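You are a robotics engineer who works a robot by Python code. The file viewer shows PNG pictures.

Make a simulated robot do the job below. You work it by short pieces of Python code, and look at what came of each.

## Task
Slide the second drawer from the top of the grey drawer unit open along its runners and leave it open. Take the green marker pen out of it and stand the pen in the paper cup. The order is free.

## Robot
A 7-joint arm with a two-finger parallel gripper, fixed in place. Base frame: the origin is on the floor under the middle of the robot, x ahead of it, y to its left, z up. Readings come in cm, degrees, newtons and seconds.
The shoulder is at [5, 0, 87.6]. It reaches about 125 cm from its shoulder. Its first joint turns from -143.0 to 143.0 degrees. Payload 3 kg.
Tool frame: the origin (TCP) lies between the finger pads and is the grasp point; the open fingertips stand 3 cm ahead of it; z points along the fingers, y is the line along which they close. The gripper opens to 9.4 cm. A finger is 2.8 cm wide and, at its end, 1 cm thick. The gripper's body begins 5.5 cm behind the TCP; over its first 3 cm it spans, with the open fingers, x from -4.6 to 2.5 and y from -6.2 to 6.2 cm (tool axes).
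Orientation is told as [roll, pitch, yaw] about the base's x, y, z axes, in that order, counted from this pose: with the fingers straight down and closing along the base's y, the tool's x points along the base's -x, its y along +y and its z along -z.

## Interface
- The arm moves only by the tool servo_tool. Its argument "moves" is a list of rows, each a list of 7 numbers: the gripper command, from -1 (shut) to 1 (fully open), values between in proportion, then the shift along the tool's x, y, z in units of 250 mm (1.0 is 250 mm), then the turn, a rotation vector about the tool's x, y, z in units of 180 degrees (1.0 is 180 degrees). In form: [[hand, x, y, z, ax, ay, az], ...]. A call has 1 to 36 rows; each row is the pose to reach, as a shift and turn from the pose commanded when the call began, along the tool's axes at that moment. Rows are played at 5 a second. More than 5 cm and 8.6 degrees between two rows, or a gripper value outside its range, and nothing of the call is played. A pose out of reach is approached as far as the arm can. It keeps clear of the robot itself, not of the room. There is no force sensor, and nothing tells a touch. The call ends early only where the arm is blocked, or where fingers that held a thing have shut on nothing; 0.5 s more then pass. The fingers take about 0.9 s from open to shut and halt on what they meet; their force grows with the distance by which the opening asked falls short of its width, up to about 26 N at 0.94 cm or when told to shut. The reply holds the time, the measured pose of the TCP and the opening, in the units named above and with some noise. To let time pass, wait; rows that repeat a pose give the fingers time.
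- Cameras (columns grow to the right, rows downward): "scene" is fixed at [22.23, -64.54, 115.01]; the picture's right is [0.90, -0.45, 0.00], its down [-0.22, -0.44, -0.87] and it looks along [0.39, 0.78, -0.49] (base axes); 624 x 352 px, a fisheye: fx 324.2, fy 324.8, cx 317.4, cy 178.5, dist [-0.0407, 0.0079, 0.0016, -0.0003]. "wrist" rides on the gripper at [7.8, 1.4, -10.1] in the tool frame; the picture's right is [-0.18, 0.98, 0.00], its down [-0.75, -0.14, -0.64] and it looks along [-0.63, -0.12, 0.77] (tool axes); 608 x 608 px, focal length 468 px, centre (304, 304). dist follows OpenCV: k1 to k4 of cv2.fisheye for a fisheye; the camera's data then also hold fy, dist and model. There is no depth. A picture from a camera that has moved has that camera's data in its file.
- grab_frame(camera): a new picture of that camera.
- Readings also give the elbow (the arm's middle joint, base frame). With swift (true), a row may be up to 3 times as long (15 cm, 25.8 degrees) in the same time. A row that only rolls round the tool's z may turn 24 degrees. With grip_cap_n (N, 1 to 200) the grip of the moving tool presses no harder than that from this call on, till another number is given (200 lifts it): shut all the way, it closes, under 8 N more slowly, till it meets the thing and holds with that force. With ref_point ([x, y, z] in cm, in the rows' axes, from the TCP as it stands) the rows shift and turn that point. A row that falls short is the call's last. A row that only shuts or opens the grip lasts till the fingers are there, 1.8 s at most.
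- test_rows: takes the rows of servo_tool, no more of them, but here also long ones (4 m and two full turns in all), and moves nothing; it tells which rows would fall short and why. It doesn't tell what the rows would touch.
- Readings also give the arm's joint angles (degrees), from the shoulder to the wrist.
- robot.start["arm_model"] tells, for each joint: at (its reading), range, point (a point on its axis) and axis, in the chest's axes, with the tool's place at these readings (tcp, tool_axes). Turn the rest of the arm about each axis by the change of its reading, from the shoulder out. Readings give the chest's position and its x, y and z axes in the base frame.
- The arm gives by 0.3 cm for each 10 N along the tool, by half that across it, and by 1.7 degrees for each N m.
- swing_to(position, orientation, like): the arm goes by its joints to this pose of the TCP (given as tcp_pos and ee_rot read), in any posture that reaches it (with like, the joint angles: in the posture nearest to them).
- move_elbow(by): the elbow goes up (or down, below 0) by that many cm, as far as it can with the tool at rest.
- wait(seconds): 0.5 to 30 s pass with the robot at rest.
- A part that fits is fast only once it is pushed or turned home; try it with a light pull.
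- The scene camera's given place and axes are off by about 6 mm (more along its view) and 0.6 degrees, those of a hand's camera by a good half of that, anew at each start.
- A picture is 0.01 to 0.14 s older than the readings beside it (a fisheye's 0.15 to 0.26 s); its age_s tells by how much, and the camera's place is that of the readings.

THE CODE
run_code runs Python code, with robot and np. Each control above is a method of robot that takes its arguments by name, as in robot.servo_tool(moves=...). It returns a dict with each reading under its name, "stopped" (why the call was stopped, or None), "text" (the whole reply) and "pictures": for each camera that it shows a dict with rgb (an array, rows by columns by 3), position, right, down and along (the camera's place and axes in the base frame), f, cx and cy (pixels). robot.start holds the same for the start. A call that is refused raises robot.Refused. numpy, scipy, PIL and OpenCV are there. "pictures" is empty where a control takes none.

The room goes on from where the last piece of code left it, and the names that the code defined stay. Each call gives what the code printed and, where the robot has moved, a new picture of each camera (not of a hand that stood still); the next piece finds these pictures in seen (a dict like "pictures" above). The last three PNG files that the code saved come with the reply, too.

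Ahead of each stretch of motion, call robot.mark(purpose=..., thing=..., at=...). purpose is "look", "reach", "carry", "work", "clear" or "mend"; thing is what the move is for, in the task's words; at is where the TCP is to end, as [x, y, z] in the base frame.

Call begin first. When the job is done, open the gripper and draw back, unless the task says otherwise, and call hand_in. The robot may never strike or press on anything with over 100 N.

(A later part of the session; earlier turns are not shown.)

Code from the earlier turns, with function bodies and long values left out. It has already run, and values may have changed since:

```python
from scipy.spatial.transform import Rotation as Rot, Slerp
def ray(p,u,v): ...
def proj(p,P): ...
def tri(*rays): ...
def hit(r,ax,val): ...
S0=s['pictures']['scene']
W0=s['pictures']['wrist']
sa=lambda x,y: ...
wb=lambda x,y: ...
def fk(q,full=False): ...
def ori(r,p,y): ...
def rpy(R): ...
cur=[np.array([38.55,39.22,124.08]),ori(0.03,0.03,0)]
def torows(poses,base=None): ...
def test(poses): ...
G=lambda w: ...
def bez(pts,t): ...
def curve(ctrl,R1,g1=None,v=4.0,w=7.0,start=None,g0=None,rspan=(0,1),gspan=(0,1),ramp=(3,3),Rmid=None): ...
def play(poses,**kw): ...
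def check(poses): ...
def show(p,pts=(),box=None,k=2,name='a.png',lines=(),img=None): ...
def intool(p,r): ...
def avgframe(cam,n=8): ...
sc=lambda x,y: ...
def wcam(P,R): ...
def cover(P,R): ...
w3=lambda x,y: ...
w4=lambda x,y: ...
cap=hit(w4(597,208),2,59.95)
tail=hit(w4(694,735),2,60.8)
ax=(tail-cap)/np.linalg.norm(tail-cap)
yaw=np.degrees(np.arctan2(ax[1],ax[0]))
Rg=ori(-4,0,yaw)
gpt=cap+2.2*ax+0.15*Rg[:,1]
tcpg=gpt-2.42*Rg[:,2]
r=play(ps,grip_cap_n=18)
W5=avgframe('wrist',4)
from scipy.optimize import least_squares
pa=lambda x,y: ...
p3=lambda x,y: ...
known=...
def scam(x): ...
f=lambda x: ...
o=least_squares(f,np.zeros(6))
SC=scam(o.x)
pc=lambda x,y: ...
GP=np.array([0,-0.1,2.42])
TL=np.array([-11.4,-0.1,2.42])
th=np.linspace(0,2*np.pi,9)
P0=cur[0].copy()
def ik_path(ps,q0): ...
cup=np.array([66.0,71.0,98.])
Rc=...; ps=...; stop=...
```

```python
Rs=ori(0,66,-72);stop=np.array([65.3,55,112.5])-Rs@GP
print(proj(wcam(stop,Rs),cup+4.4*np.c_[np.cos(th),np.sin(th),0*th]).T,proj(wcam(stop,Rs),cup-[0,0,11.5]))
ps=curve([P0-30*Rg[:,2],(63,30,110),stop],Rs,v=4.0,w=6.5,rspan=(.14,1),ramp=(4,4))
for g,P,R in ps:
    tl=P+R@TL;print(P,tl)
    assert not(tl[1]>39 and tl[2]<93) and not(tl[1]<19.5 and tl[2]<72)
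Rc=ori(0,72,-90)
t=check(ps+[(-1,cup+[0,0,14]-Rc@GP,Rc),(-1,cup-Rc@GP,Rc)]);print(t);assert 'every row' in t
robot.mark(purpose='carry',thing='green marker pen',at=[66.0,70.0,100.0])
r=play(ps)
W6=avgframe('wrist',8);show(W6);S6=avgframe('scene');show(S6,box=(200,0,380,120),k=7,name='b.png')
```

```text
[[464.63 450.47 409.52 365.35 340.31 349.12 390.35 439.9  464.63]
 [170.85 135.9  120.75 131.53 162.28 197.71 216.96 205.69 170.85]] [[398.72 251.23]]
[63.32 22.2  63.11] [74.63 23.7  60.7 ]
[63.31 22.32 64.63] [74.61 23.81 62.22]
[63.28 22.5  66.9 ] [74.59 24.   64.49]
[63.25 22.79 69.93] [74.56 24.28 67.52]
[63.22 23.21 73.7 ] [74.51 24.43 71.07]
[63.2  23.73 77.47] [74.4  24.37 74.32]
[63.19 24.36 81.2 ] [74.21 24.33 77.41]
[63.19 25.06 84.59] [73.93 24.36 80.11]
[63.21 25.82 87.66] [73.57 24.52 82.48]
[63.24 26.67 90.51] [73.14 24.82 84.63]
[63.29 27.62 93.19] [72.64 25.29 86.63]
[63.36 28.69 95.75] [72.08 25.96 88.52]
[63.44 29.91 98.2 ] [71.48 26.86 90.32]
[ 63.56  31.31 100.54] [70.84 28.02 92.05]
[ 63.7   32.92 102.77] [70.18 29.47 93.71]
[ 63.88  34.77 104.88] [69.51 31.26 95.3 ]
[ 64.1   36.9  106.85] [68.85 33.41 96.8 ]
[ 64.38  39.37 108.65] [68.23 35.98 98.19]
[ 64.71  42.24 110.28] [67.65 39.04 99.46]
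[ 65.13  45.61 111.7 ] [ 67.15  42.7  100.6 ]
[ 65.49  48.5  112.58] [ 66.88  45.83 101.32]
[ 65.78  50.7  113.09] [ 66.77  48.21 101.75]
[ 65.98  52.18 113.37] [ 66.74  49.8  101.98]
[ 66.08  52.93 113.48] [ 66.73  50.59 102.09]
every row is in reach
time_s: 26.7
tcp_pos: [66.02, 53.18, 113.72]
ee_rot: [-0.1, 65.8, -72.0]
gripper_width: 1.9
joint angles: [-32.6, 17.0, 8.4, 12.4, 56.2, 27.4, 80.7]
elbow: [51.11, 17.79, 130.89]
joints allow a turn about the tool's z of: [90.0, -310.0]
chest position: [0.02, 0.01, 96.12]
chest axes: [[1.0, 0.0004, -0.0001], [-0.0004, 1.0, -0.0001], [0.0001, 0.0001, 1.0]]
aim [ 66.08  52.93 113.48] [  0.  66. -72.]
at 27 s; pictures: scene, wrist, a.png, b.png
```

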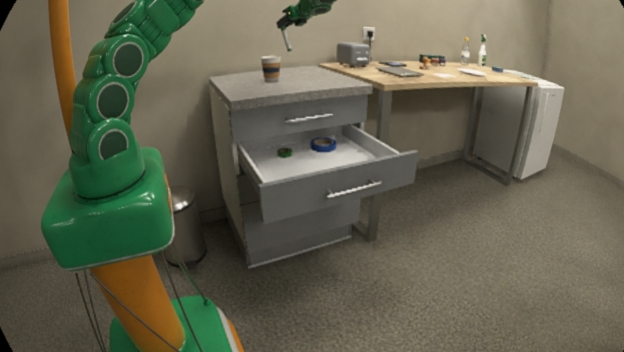

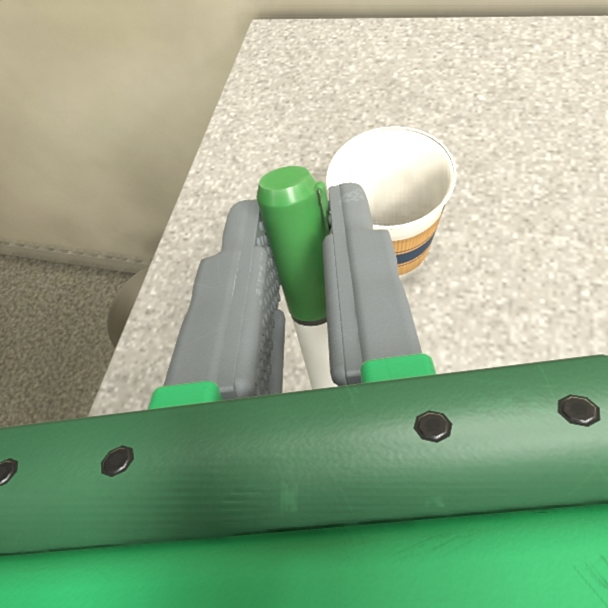

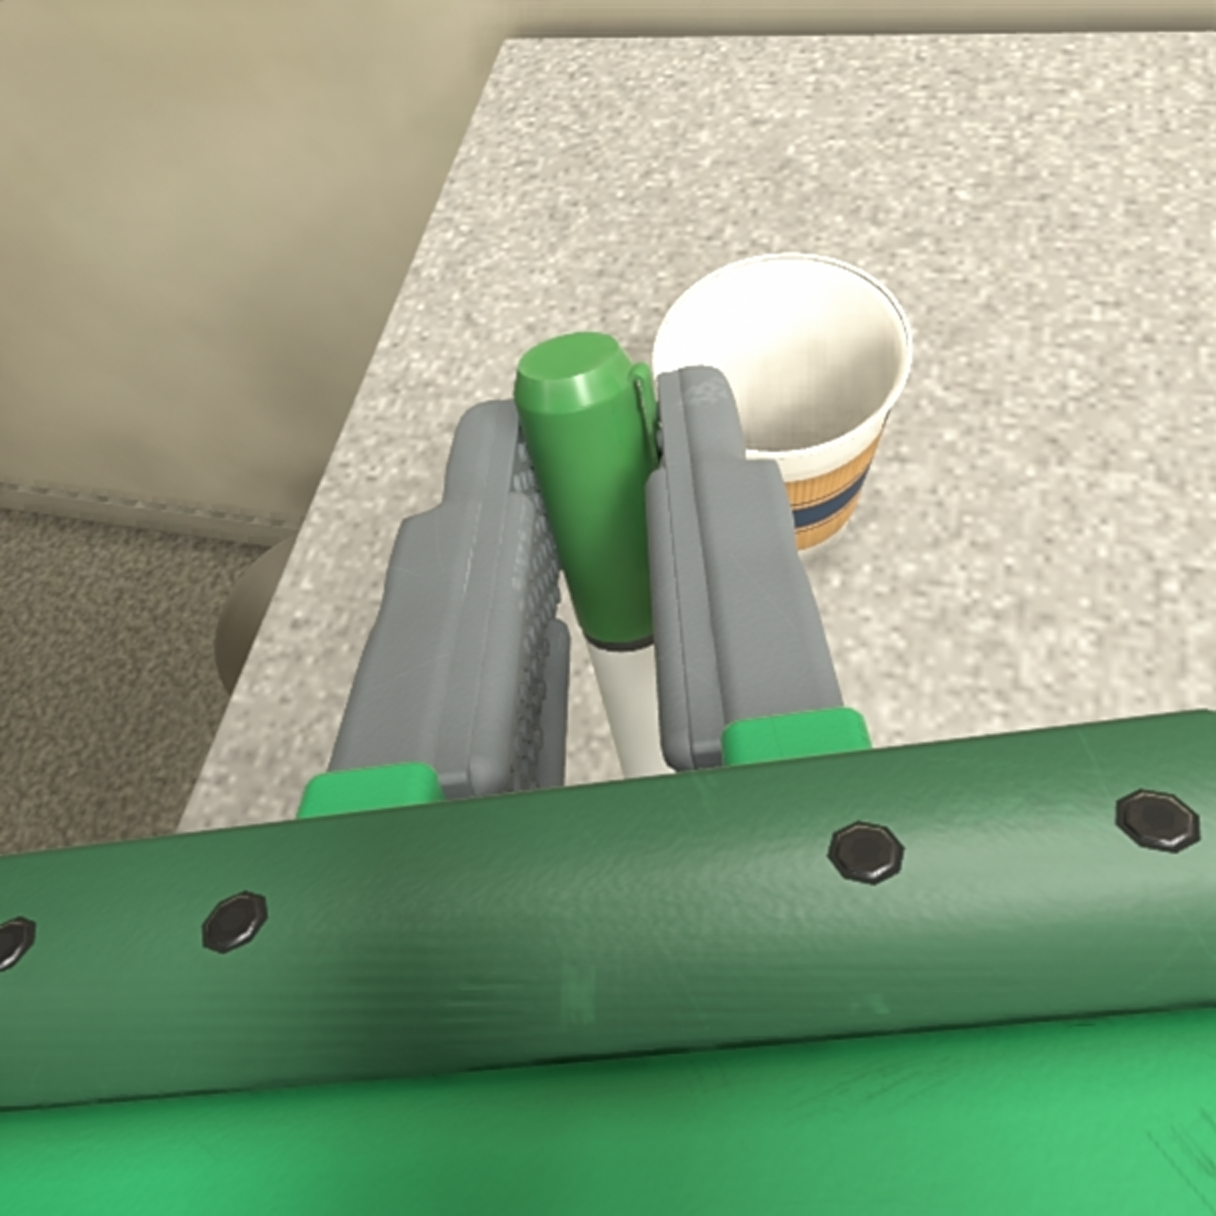

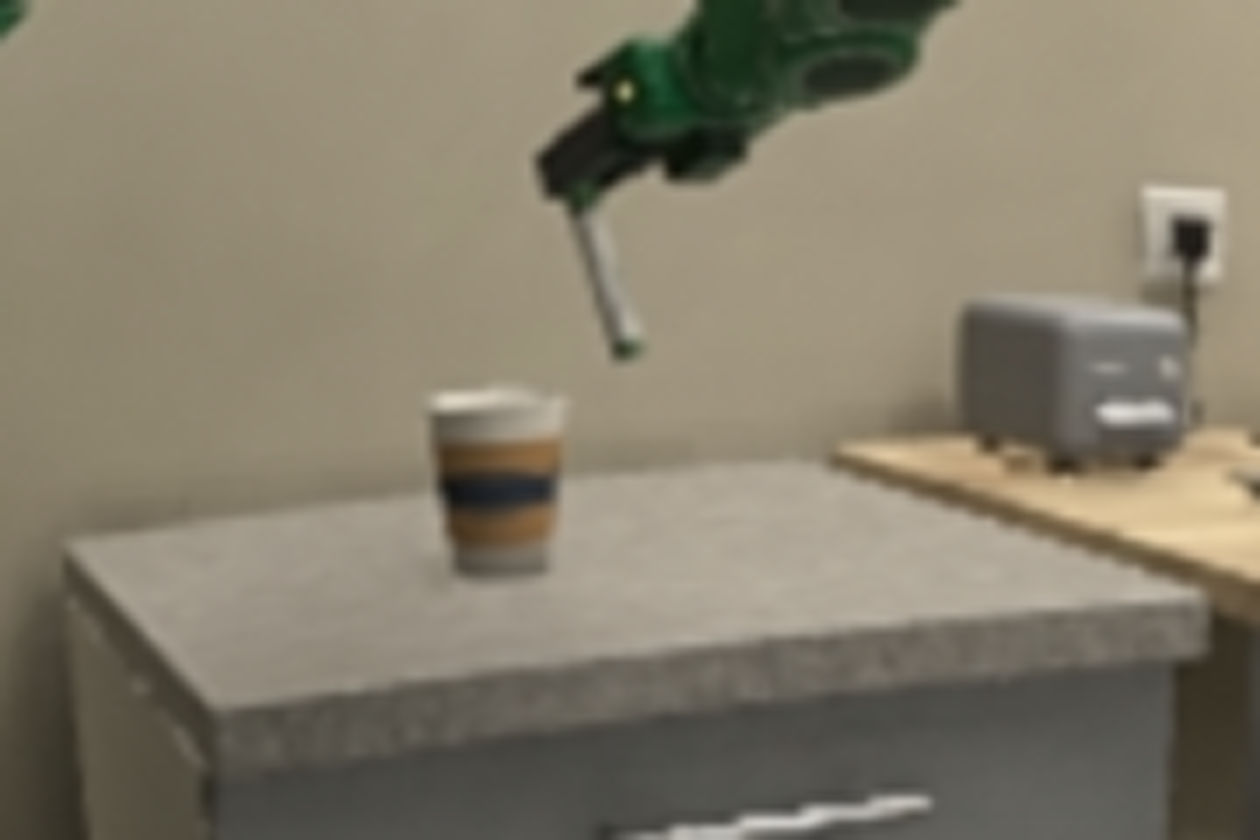

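```python
w6=lambda x,y:ray(W6,(x+.5)/2-.5,(y+.5)/2-.5)
p6=lambda x,y:(200+(x+.5)/7-.5,(y+.5)/7-.5)
Pm=np.array(r['tcp_pos']);Rm=ori(*r['ee_rot'])
print('tail pred',proj(SC,Pm+Rm@TL),p6(628,356))
known+= [(Pm+Rm@TL,p6(628,356))]*2
o=least_squares(f,np.zeros(6));print(o.x,o.fun);SC=scam(o.x)
rim=[(653,360),(664,318),(700,279),(745,258),(790,253),(840,261),(885,286),(908,320),(913,352),(903,390),(873,425),(830,449),(780,458)]
def fitc(P):
    A=np.c_[2*P[:,:2],np.ones(len(P))];x=np.linalg.lstsq(A,(P[:,:2]**2).sum(1),rcond=None)[0];R_=np.sqrt(x[2]+x[0]**2+x[1]**2)
    return x[:2],R_,np.std(np.linalg.norm(P[:,:2]-x[:2],axis=1))
for z in(97,97.5,98,98.5,99):
    c,R_,e=fitc(np.array([hit(w6(*q),2,z) for q in rim]));print(z,c,round(R_,2),round(e,3),proj(SC,[*c,z]),pc(527,240))
print('left edge',[hit(w6(*q),0,42.1) for q in((505,40),(340,440),(178,830))])
print('corner',tri(ray(SC,*pa(257,360)),wb(240,172)),hit(wb(900,45),2,86.7),hit(wb(240,172),2,86.7))
c,R_,e=fitc(np.array([hit(w6(*q),2,98) for q in rim]))
print('base',hit(ray(SC,*pc(535,755)),1,c[1]-2.8))
th=np.linspace(0,2*np.pi,41);circ=lambda R_,z:np.c_[c[0]+R_*np.cos(th),c[1]+R_*np.sin(th),0*th+z]
L=[circ(R_,98),circ(3.0,86.8)]
show(W6,lines=L,box=(300,100,480,300),k=5);show(W0,lines=L,box=(508,170,608,320),k=6,name='b.png');show(dict(SC,rgb=S6['rgb']),lines=L,box=(245,30,310,95),k=14,name='c.png',pts=[Pm+Rm@TL])
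```

```text
tail pred [[288.96  50.11]] (289.2857142857143, 50.42857142857143)
[-0.27 -0.11 -0.46  0.63 -0.41  0.37] [-1.27  1.24 -0.69  0.89  1.12 -1.12  1.01 -1.84  0.91  0.84 -1.28  1.44  0.48 -1.2  -0.2  -0.25 -0.2  -0.25 -0.44 -0.19 -0.76  1.25 -0.82  0.75]
97 [65.44 71.14] 4.76 0.032 [[269.81  58.85]] (270.875, 56.525)
97.5 [65.51 70.72] 4.68 0.031 [[270.22  57.82]] (270.875, 56.525)
98 [65.58 70.3 ] 4.59 0.031 [[270.64  56.78]] (270.875, 56.525)
98.5 [65.65 69.89] 4.5 0.03 [[271.06  55.74]] (270.875, 56.525)
99 [65.72 69.47] 4.42 0.03 [[271.49  54.69]] (270.875, 56.525)
left edge [array([ 42.1 , 103.69,  86.73]), array([42.1 , 71.62, 86.76]), array([42.1 , 50.6 , 86.85])]
corner (array([42.07, 45.54, 86.57]), [0.15, 0.15]) [42.04 64.63 86.7 ] [41.89 45.54 86.7 ]
base [64.56 67.5  87.04]
at 27 s; pictures: a.png, b.png, c.png
```

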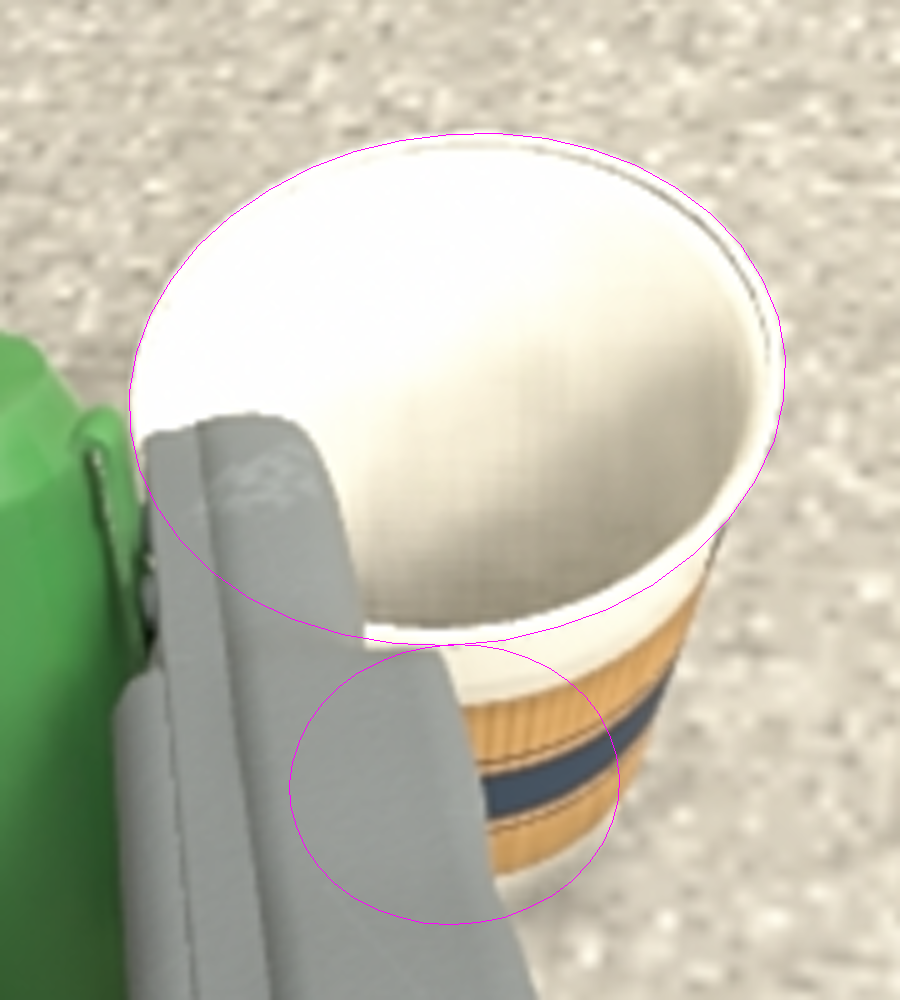

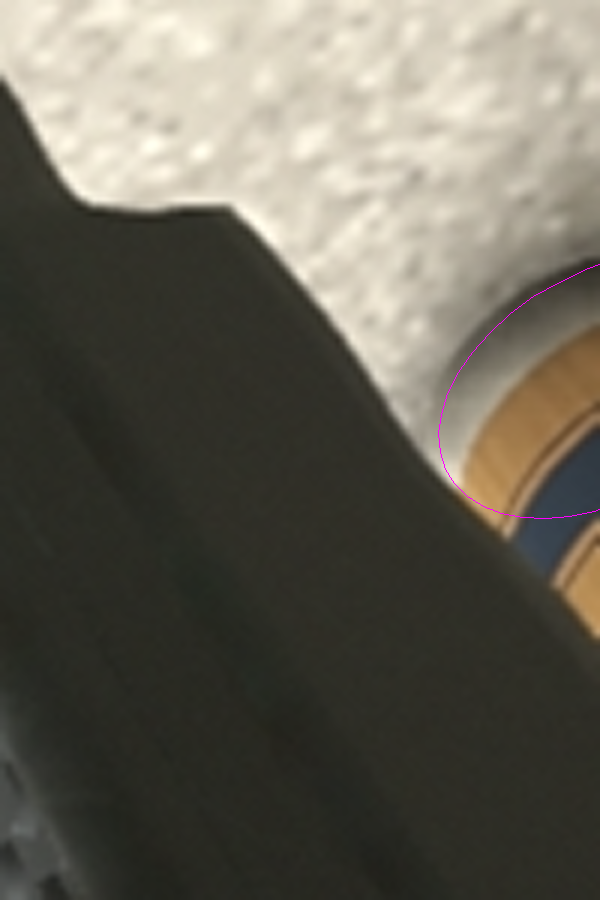

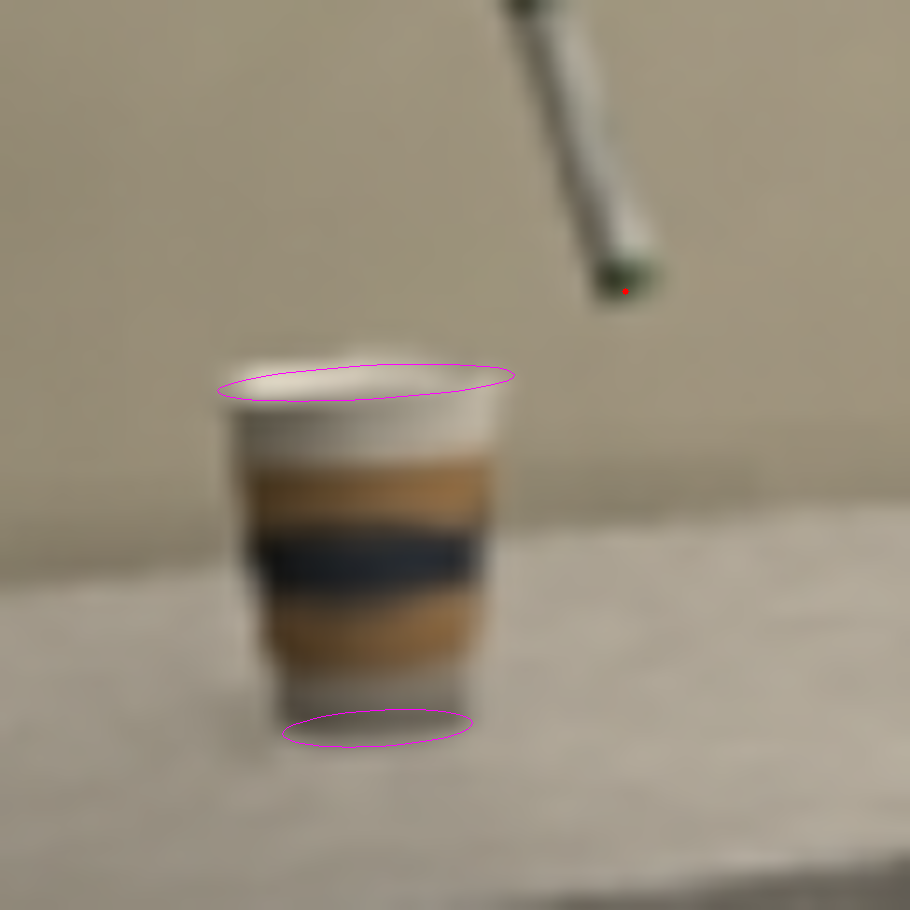

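```python
cup=np.array([65.6,70.2,98.1]);TL=np.array([-11.35,-0.1,2.42])
Rc=ori(0,72,-90);foot=np.array([65.6,68.8,87.9]);fin=foot-Rc@TL
ps=curve([fin+[0,-5,16],fin+[0,3,19],fin+[0,0.5,12],fin],Rc,v=3.0,rspan=(0,.5),ramp=(2,6))
ok=True
for g,P,R in ps:
    pen=np.array([P+R@[x,-.1,2.42] for x in np.linspace(-11.35,2,30)])
    d=np.hypot(np.linalg.norm(pen[:,:2]-cup[:2],axis=1)-4.4,pen[:,2]-cup[2]).min()
    print(P,pen[0],round(d,2));ok&=d>2.0
t=check(ps);print(t);assert ok and 'every row' in t
robot.mark(purpose='carry',thing='green marker pen',at=list(map(float,fin)))
r=play(ps)
W7=avgframe('wrist',4);show(W7,lines=L);S7=avgframe('scene');show(S7,box=(220,10,360,110),k=8,name='b.png')
```

```text
[ 66.05  53.88 113.64] [ 66.67  51.59 102.28] 14.73
[ 65.99  55.78 113.98] [ 66.52  53.59 102.59] 13.02
[ 65.92  58.62 114.49] [ 66.28  56.64 103.06] 10.43
[ 65.85  61.47 114.98] [ 66.04  59.74 103.5 ] 8.13
[ 65.8   64.34 115.31] [ 65.84  62.86 103.8 ] 6.42
[ 65.75  67.22 115.19] [ 65.68  65.94 103.66] 5.56
[ 65.71  69.61 113.72] [ 65.61  68.41 102.18] 4.84
[ 65.7   70.46 110.99] [65.6  69.26 99.44] 3.71
[ 65.7   70.53 108.1 ] [65.6  69.32 96.56] 3.83
[ 65.7   70.4  105.62] [65.6  69.19 94.08] 3.9
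[ 65.7   70.25 103.56] [65.6  69.05 92.02] 3.41
[ 65.7   70.14 101.92] [65.6  68.93 90.37] 3.0
[ 65.7   70.07 100.68] [65.6  68.86 89.14] 2.7
[65.7  70.02 99.85] [65.6  68.82 88.31] 2.47
[65.7  70.01 99.44] [65.6 68.8 87.9] 2.36
every row is in reach
time_s: 30.0
tcp_pos: [65.48, 69.98, 99.51]
ee_rot: [-0.5, 72.1, -90.5]
gripper_width: 1.9
joint angles: [-52.2, 20.6, 13.6, 13.8, 75.6, 17.1, 66.7]
elbow: [48.33, 30.81, 119.89]
joints allow a turn about the tool's z of: [100.0, -260.0]
chest position: [0.02, 0.01, 96.12]
chest axes: [[1.0, 0.0004, -0.0001], [-0.0004, 1.0, -0.0001], [0.0001, 0.0001, 1.0]]
aim [65.7  70.01 99.44] [  0.  72. -90.]
at 30 s; pictures: scene, wrist, a.png, b.png
```

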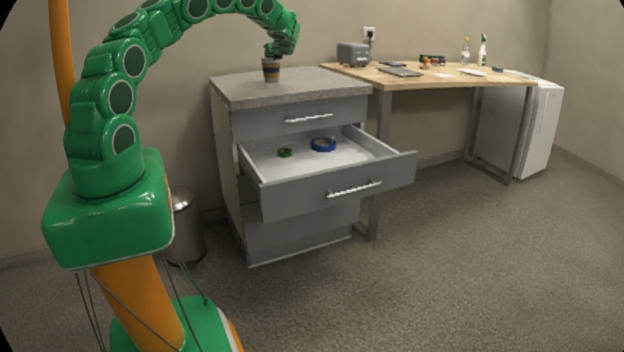

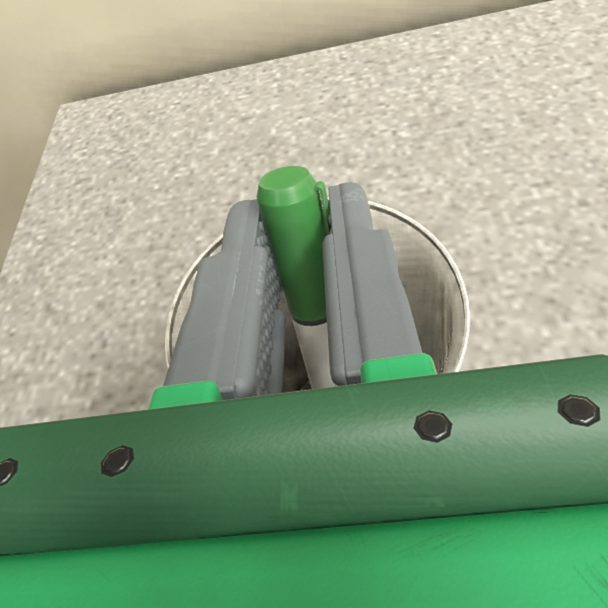

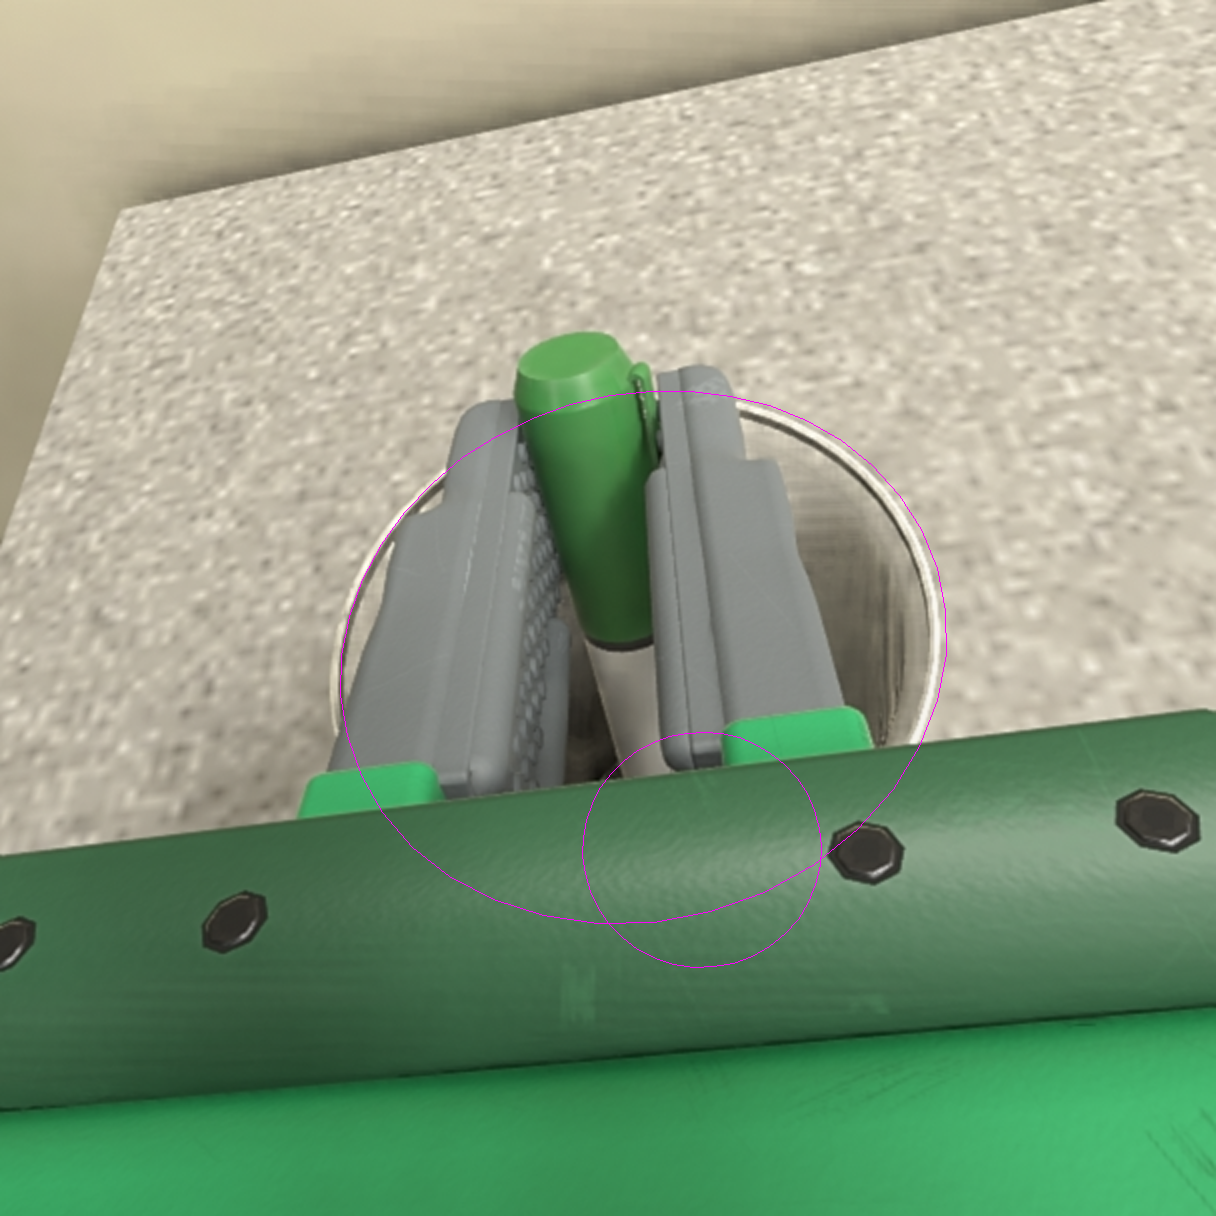

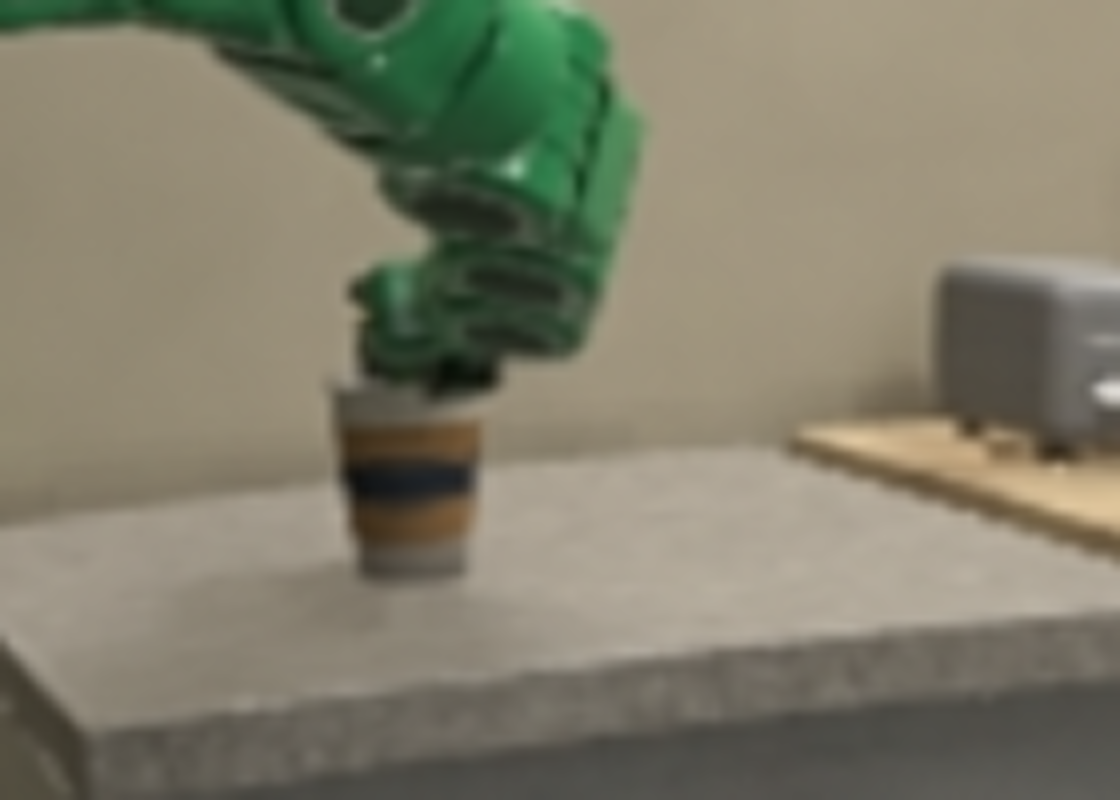

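```python
robot.mark(purpose='clear',thing='green marker pen',at=list(map(float,fin)))
r=play([(G(2.9),cur[0].copy(),Rc)])
```

```text
time_s: 30.6
tcp_pos: [65.49, 70.0, 99.49]
ee_rot: [-0.4, 72.0, -90.5]
gripper_width: 2.93
joint angles: [-52.1, 20.7, 13.5, 13.8, 75.6, 17.0, 66.9]
elbow: [48.33, 30.81, 119.89]
joints allow a turn about the tool's z of: [100.0, -260.0]
chest position: [0.02, 0.01, 96.12]
chest axes: [[1.0, 0.0004, -0.0001], [-0.0004, 1.0, -0.0001], [0.0001, 0.0001, 1.0]]
aim [65.7  70.01 99.44] [ -0.  72. -90.]
at 31 s; pictures: scene, wrist
```

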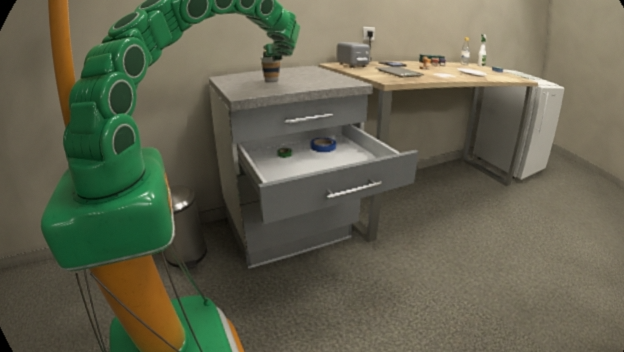

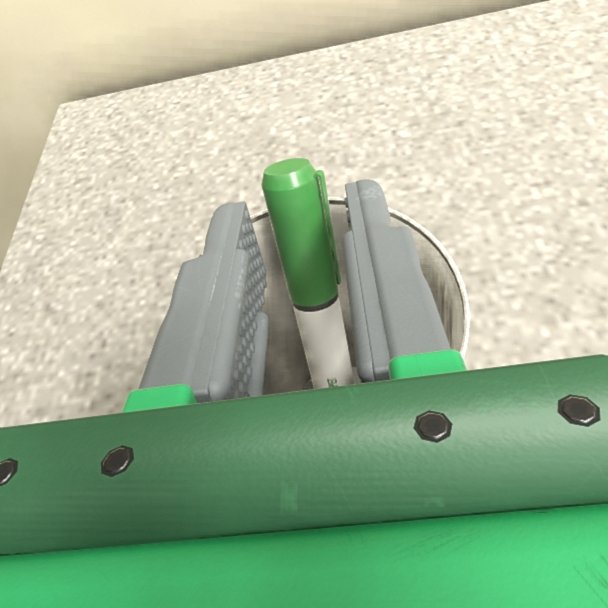

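```python
P0=cur[0].copy();end=np.array([65.7,53,114.])
ps=curve([P0+[0,-3.5,7],end],Rc,1.0,v=3.5,gspan=(.35,.95),ramp=(3,3))
t=check(ps);assert 'every row' in t,t
robot.mark(purpose='clear',thing='green marker pen',at=list(map(float,end)))
r=play(ps)
S8=avgframe('scene');show(S8,box=(200,20,440,280),k=5,name='b.png');W8=avgframe('wrist',3);show(W8,lines=L[:1])
```

```text
time_s: 33.0
tcp_pos: [65.5, 53.04, 114.11]
ee_rot: [0.4, 71.7, -89.7]
gripper_width: 9.38
joint angles: [-37.0, 13.1, 12.6, 18.8, 63.2, 18.5, 70.7]
elbow: [46.94, 14.84, 133.58]
joints allow a turn about the tool's z of: [100.0, -260.0]
chest position: [0.02, 0.01, 96.12]
chest axes: [[1.0, 0.0004, -0.0001], [-0.0004, 1.0, -0.0001], [0.0001, 0.0001, 1.0]]
aim [ 65.7  53.  114. ] [ -0.  72. -90.]
at 33 s; pictures: scene, wrist, b.png, a.png
```

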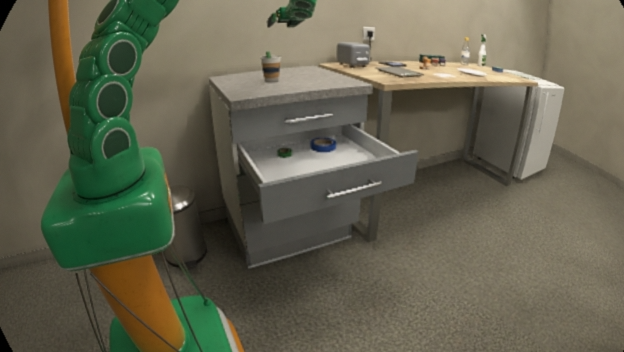

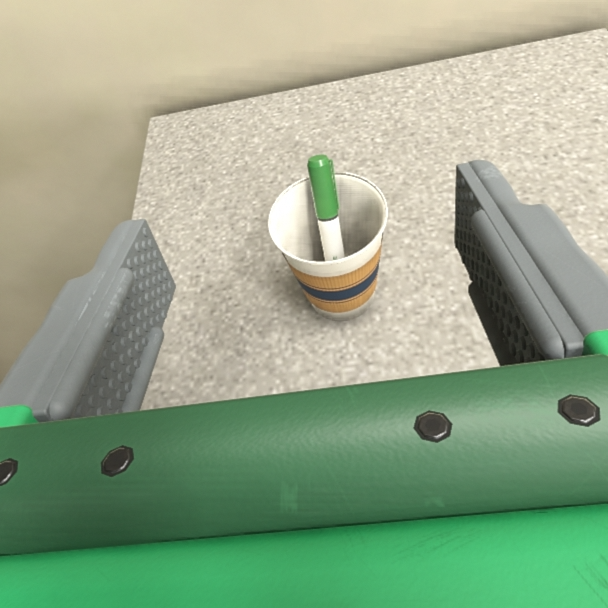

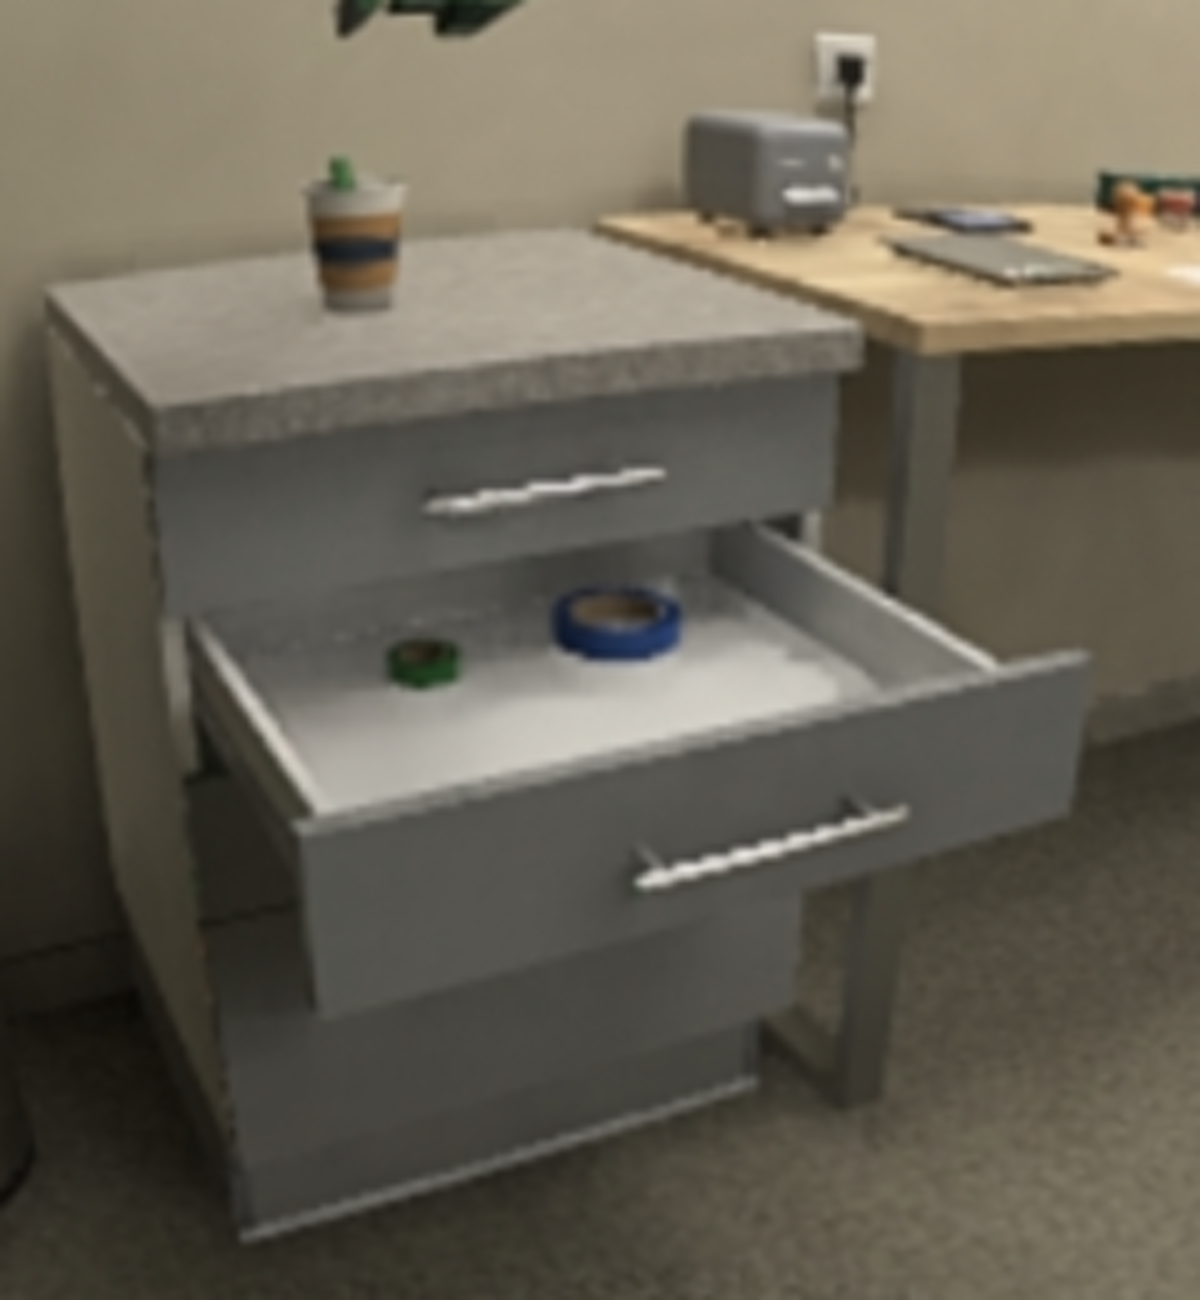

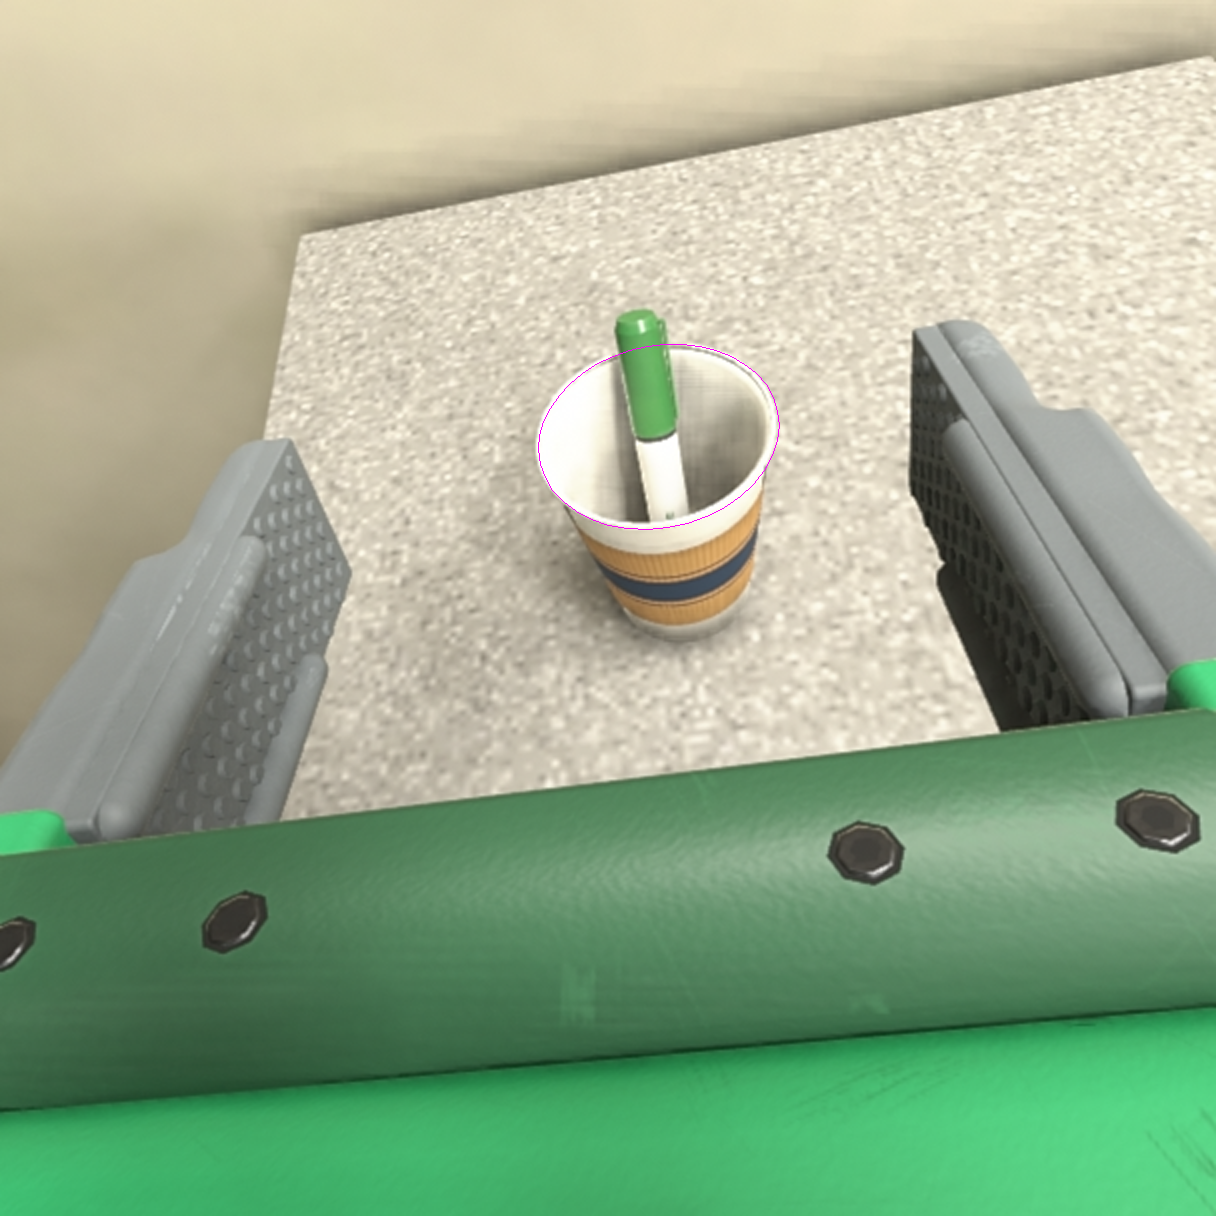

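Request:
hand_in()

```text
Handed in.
```

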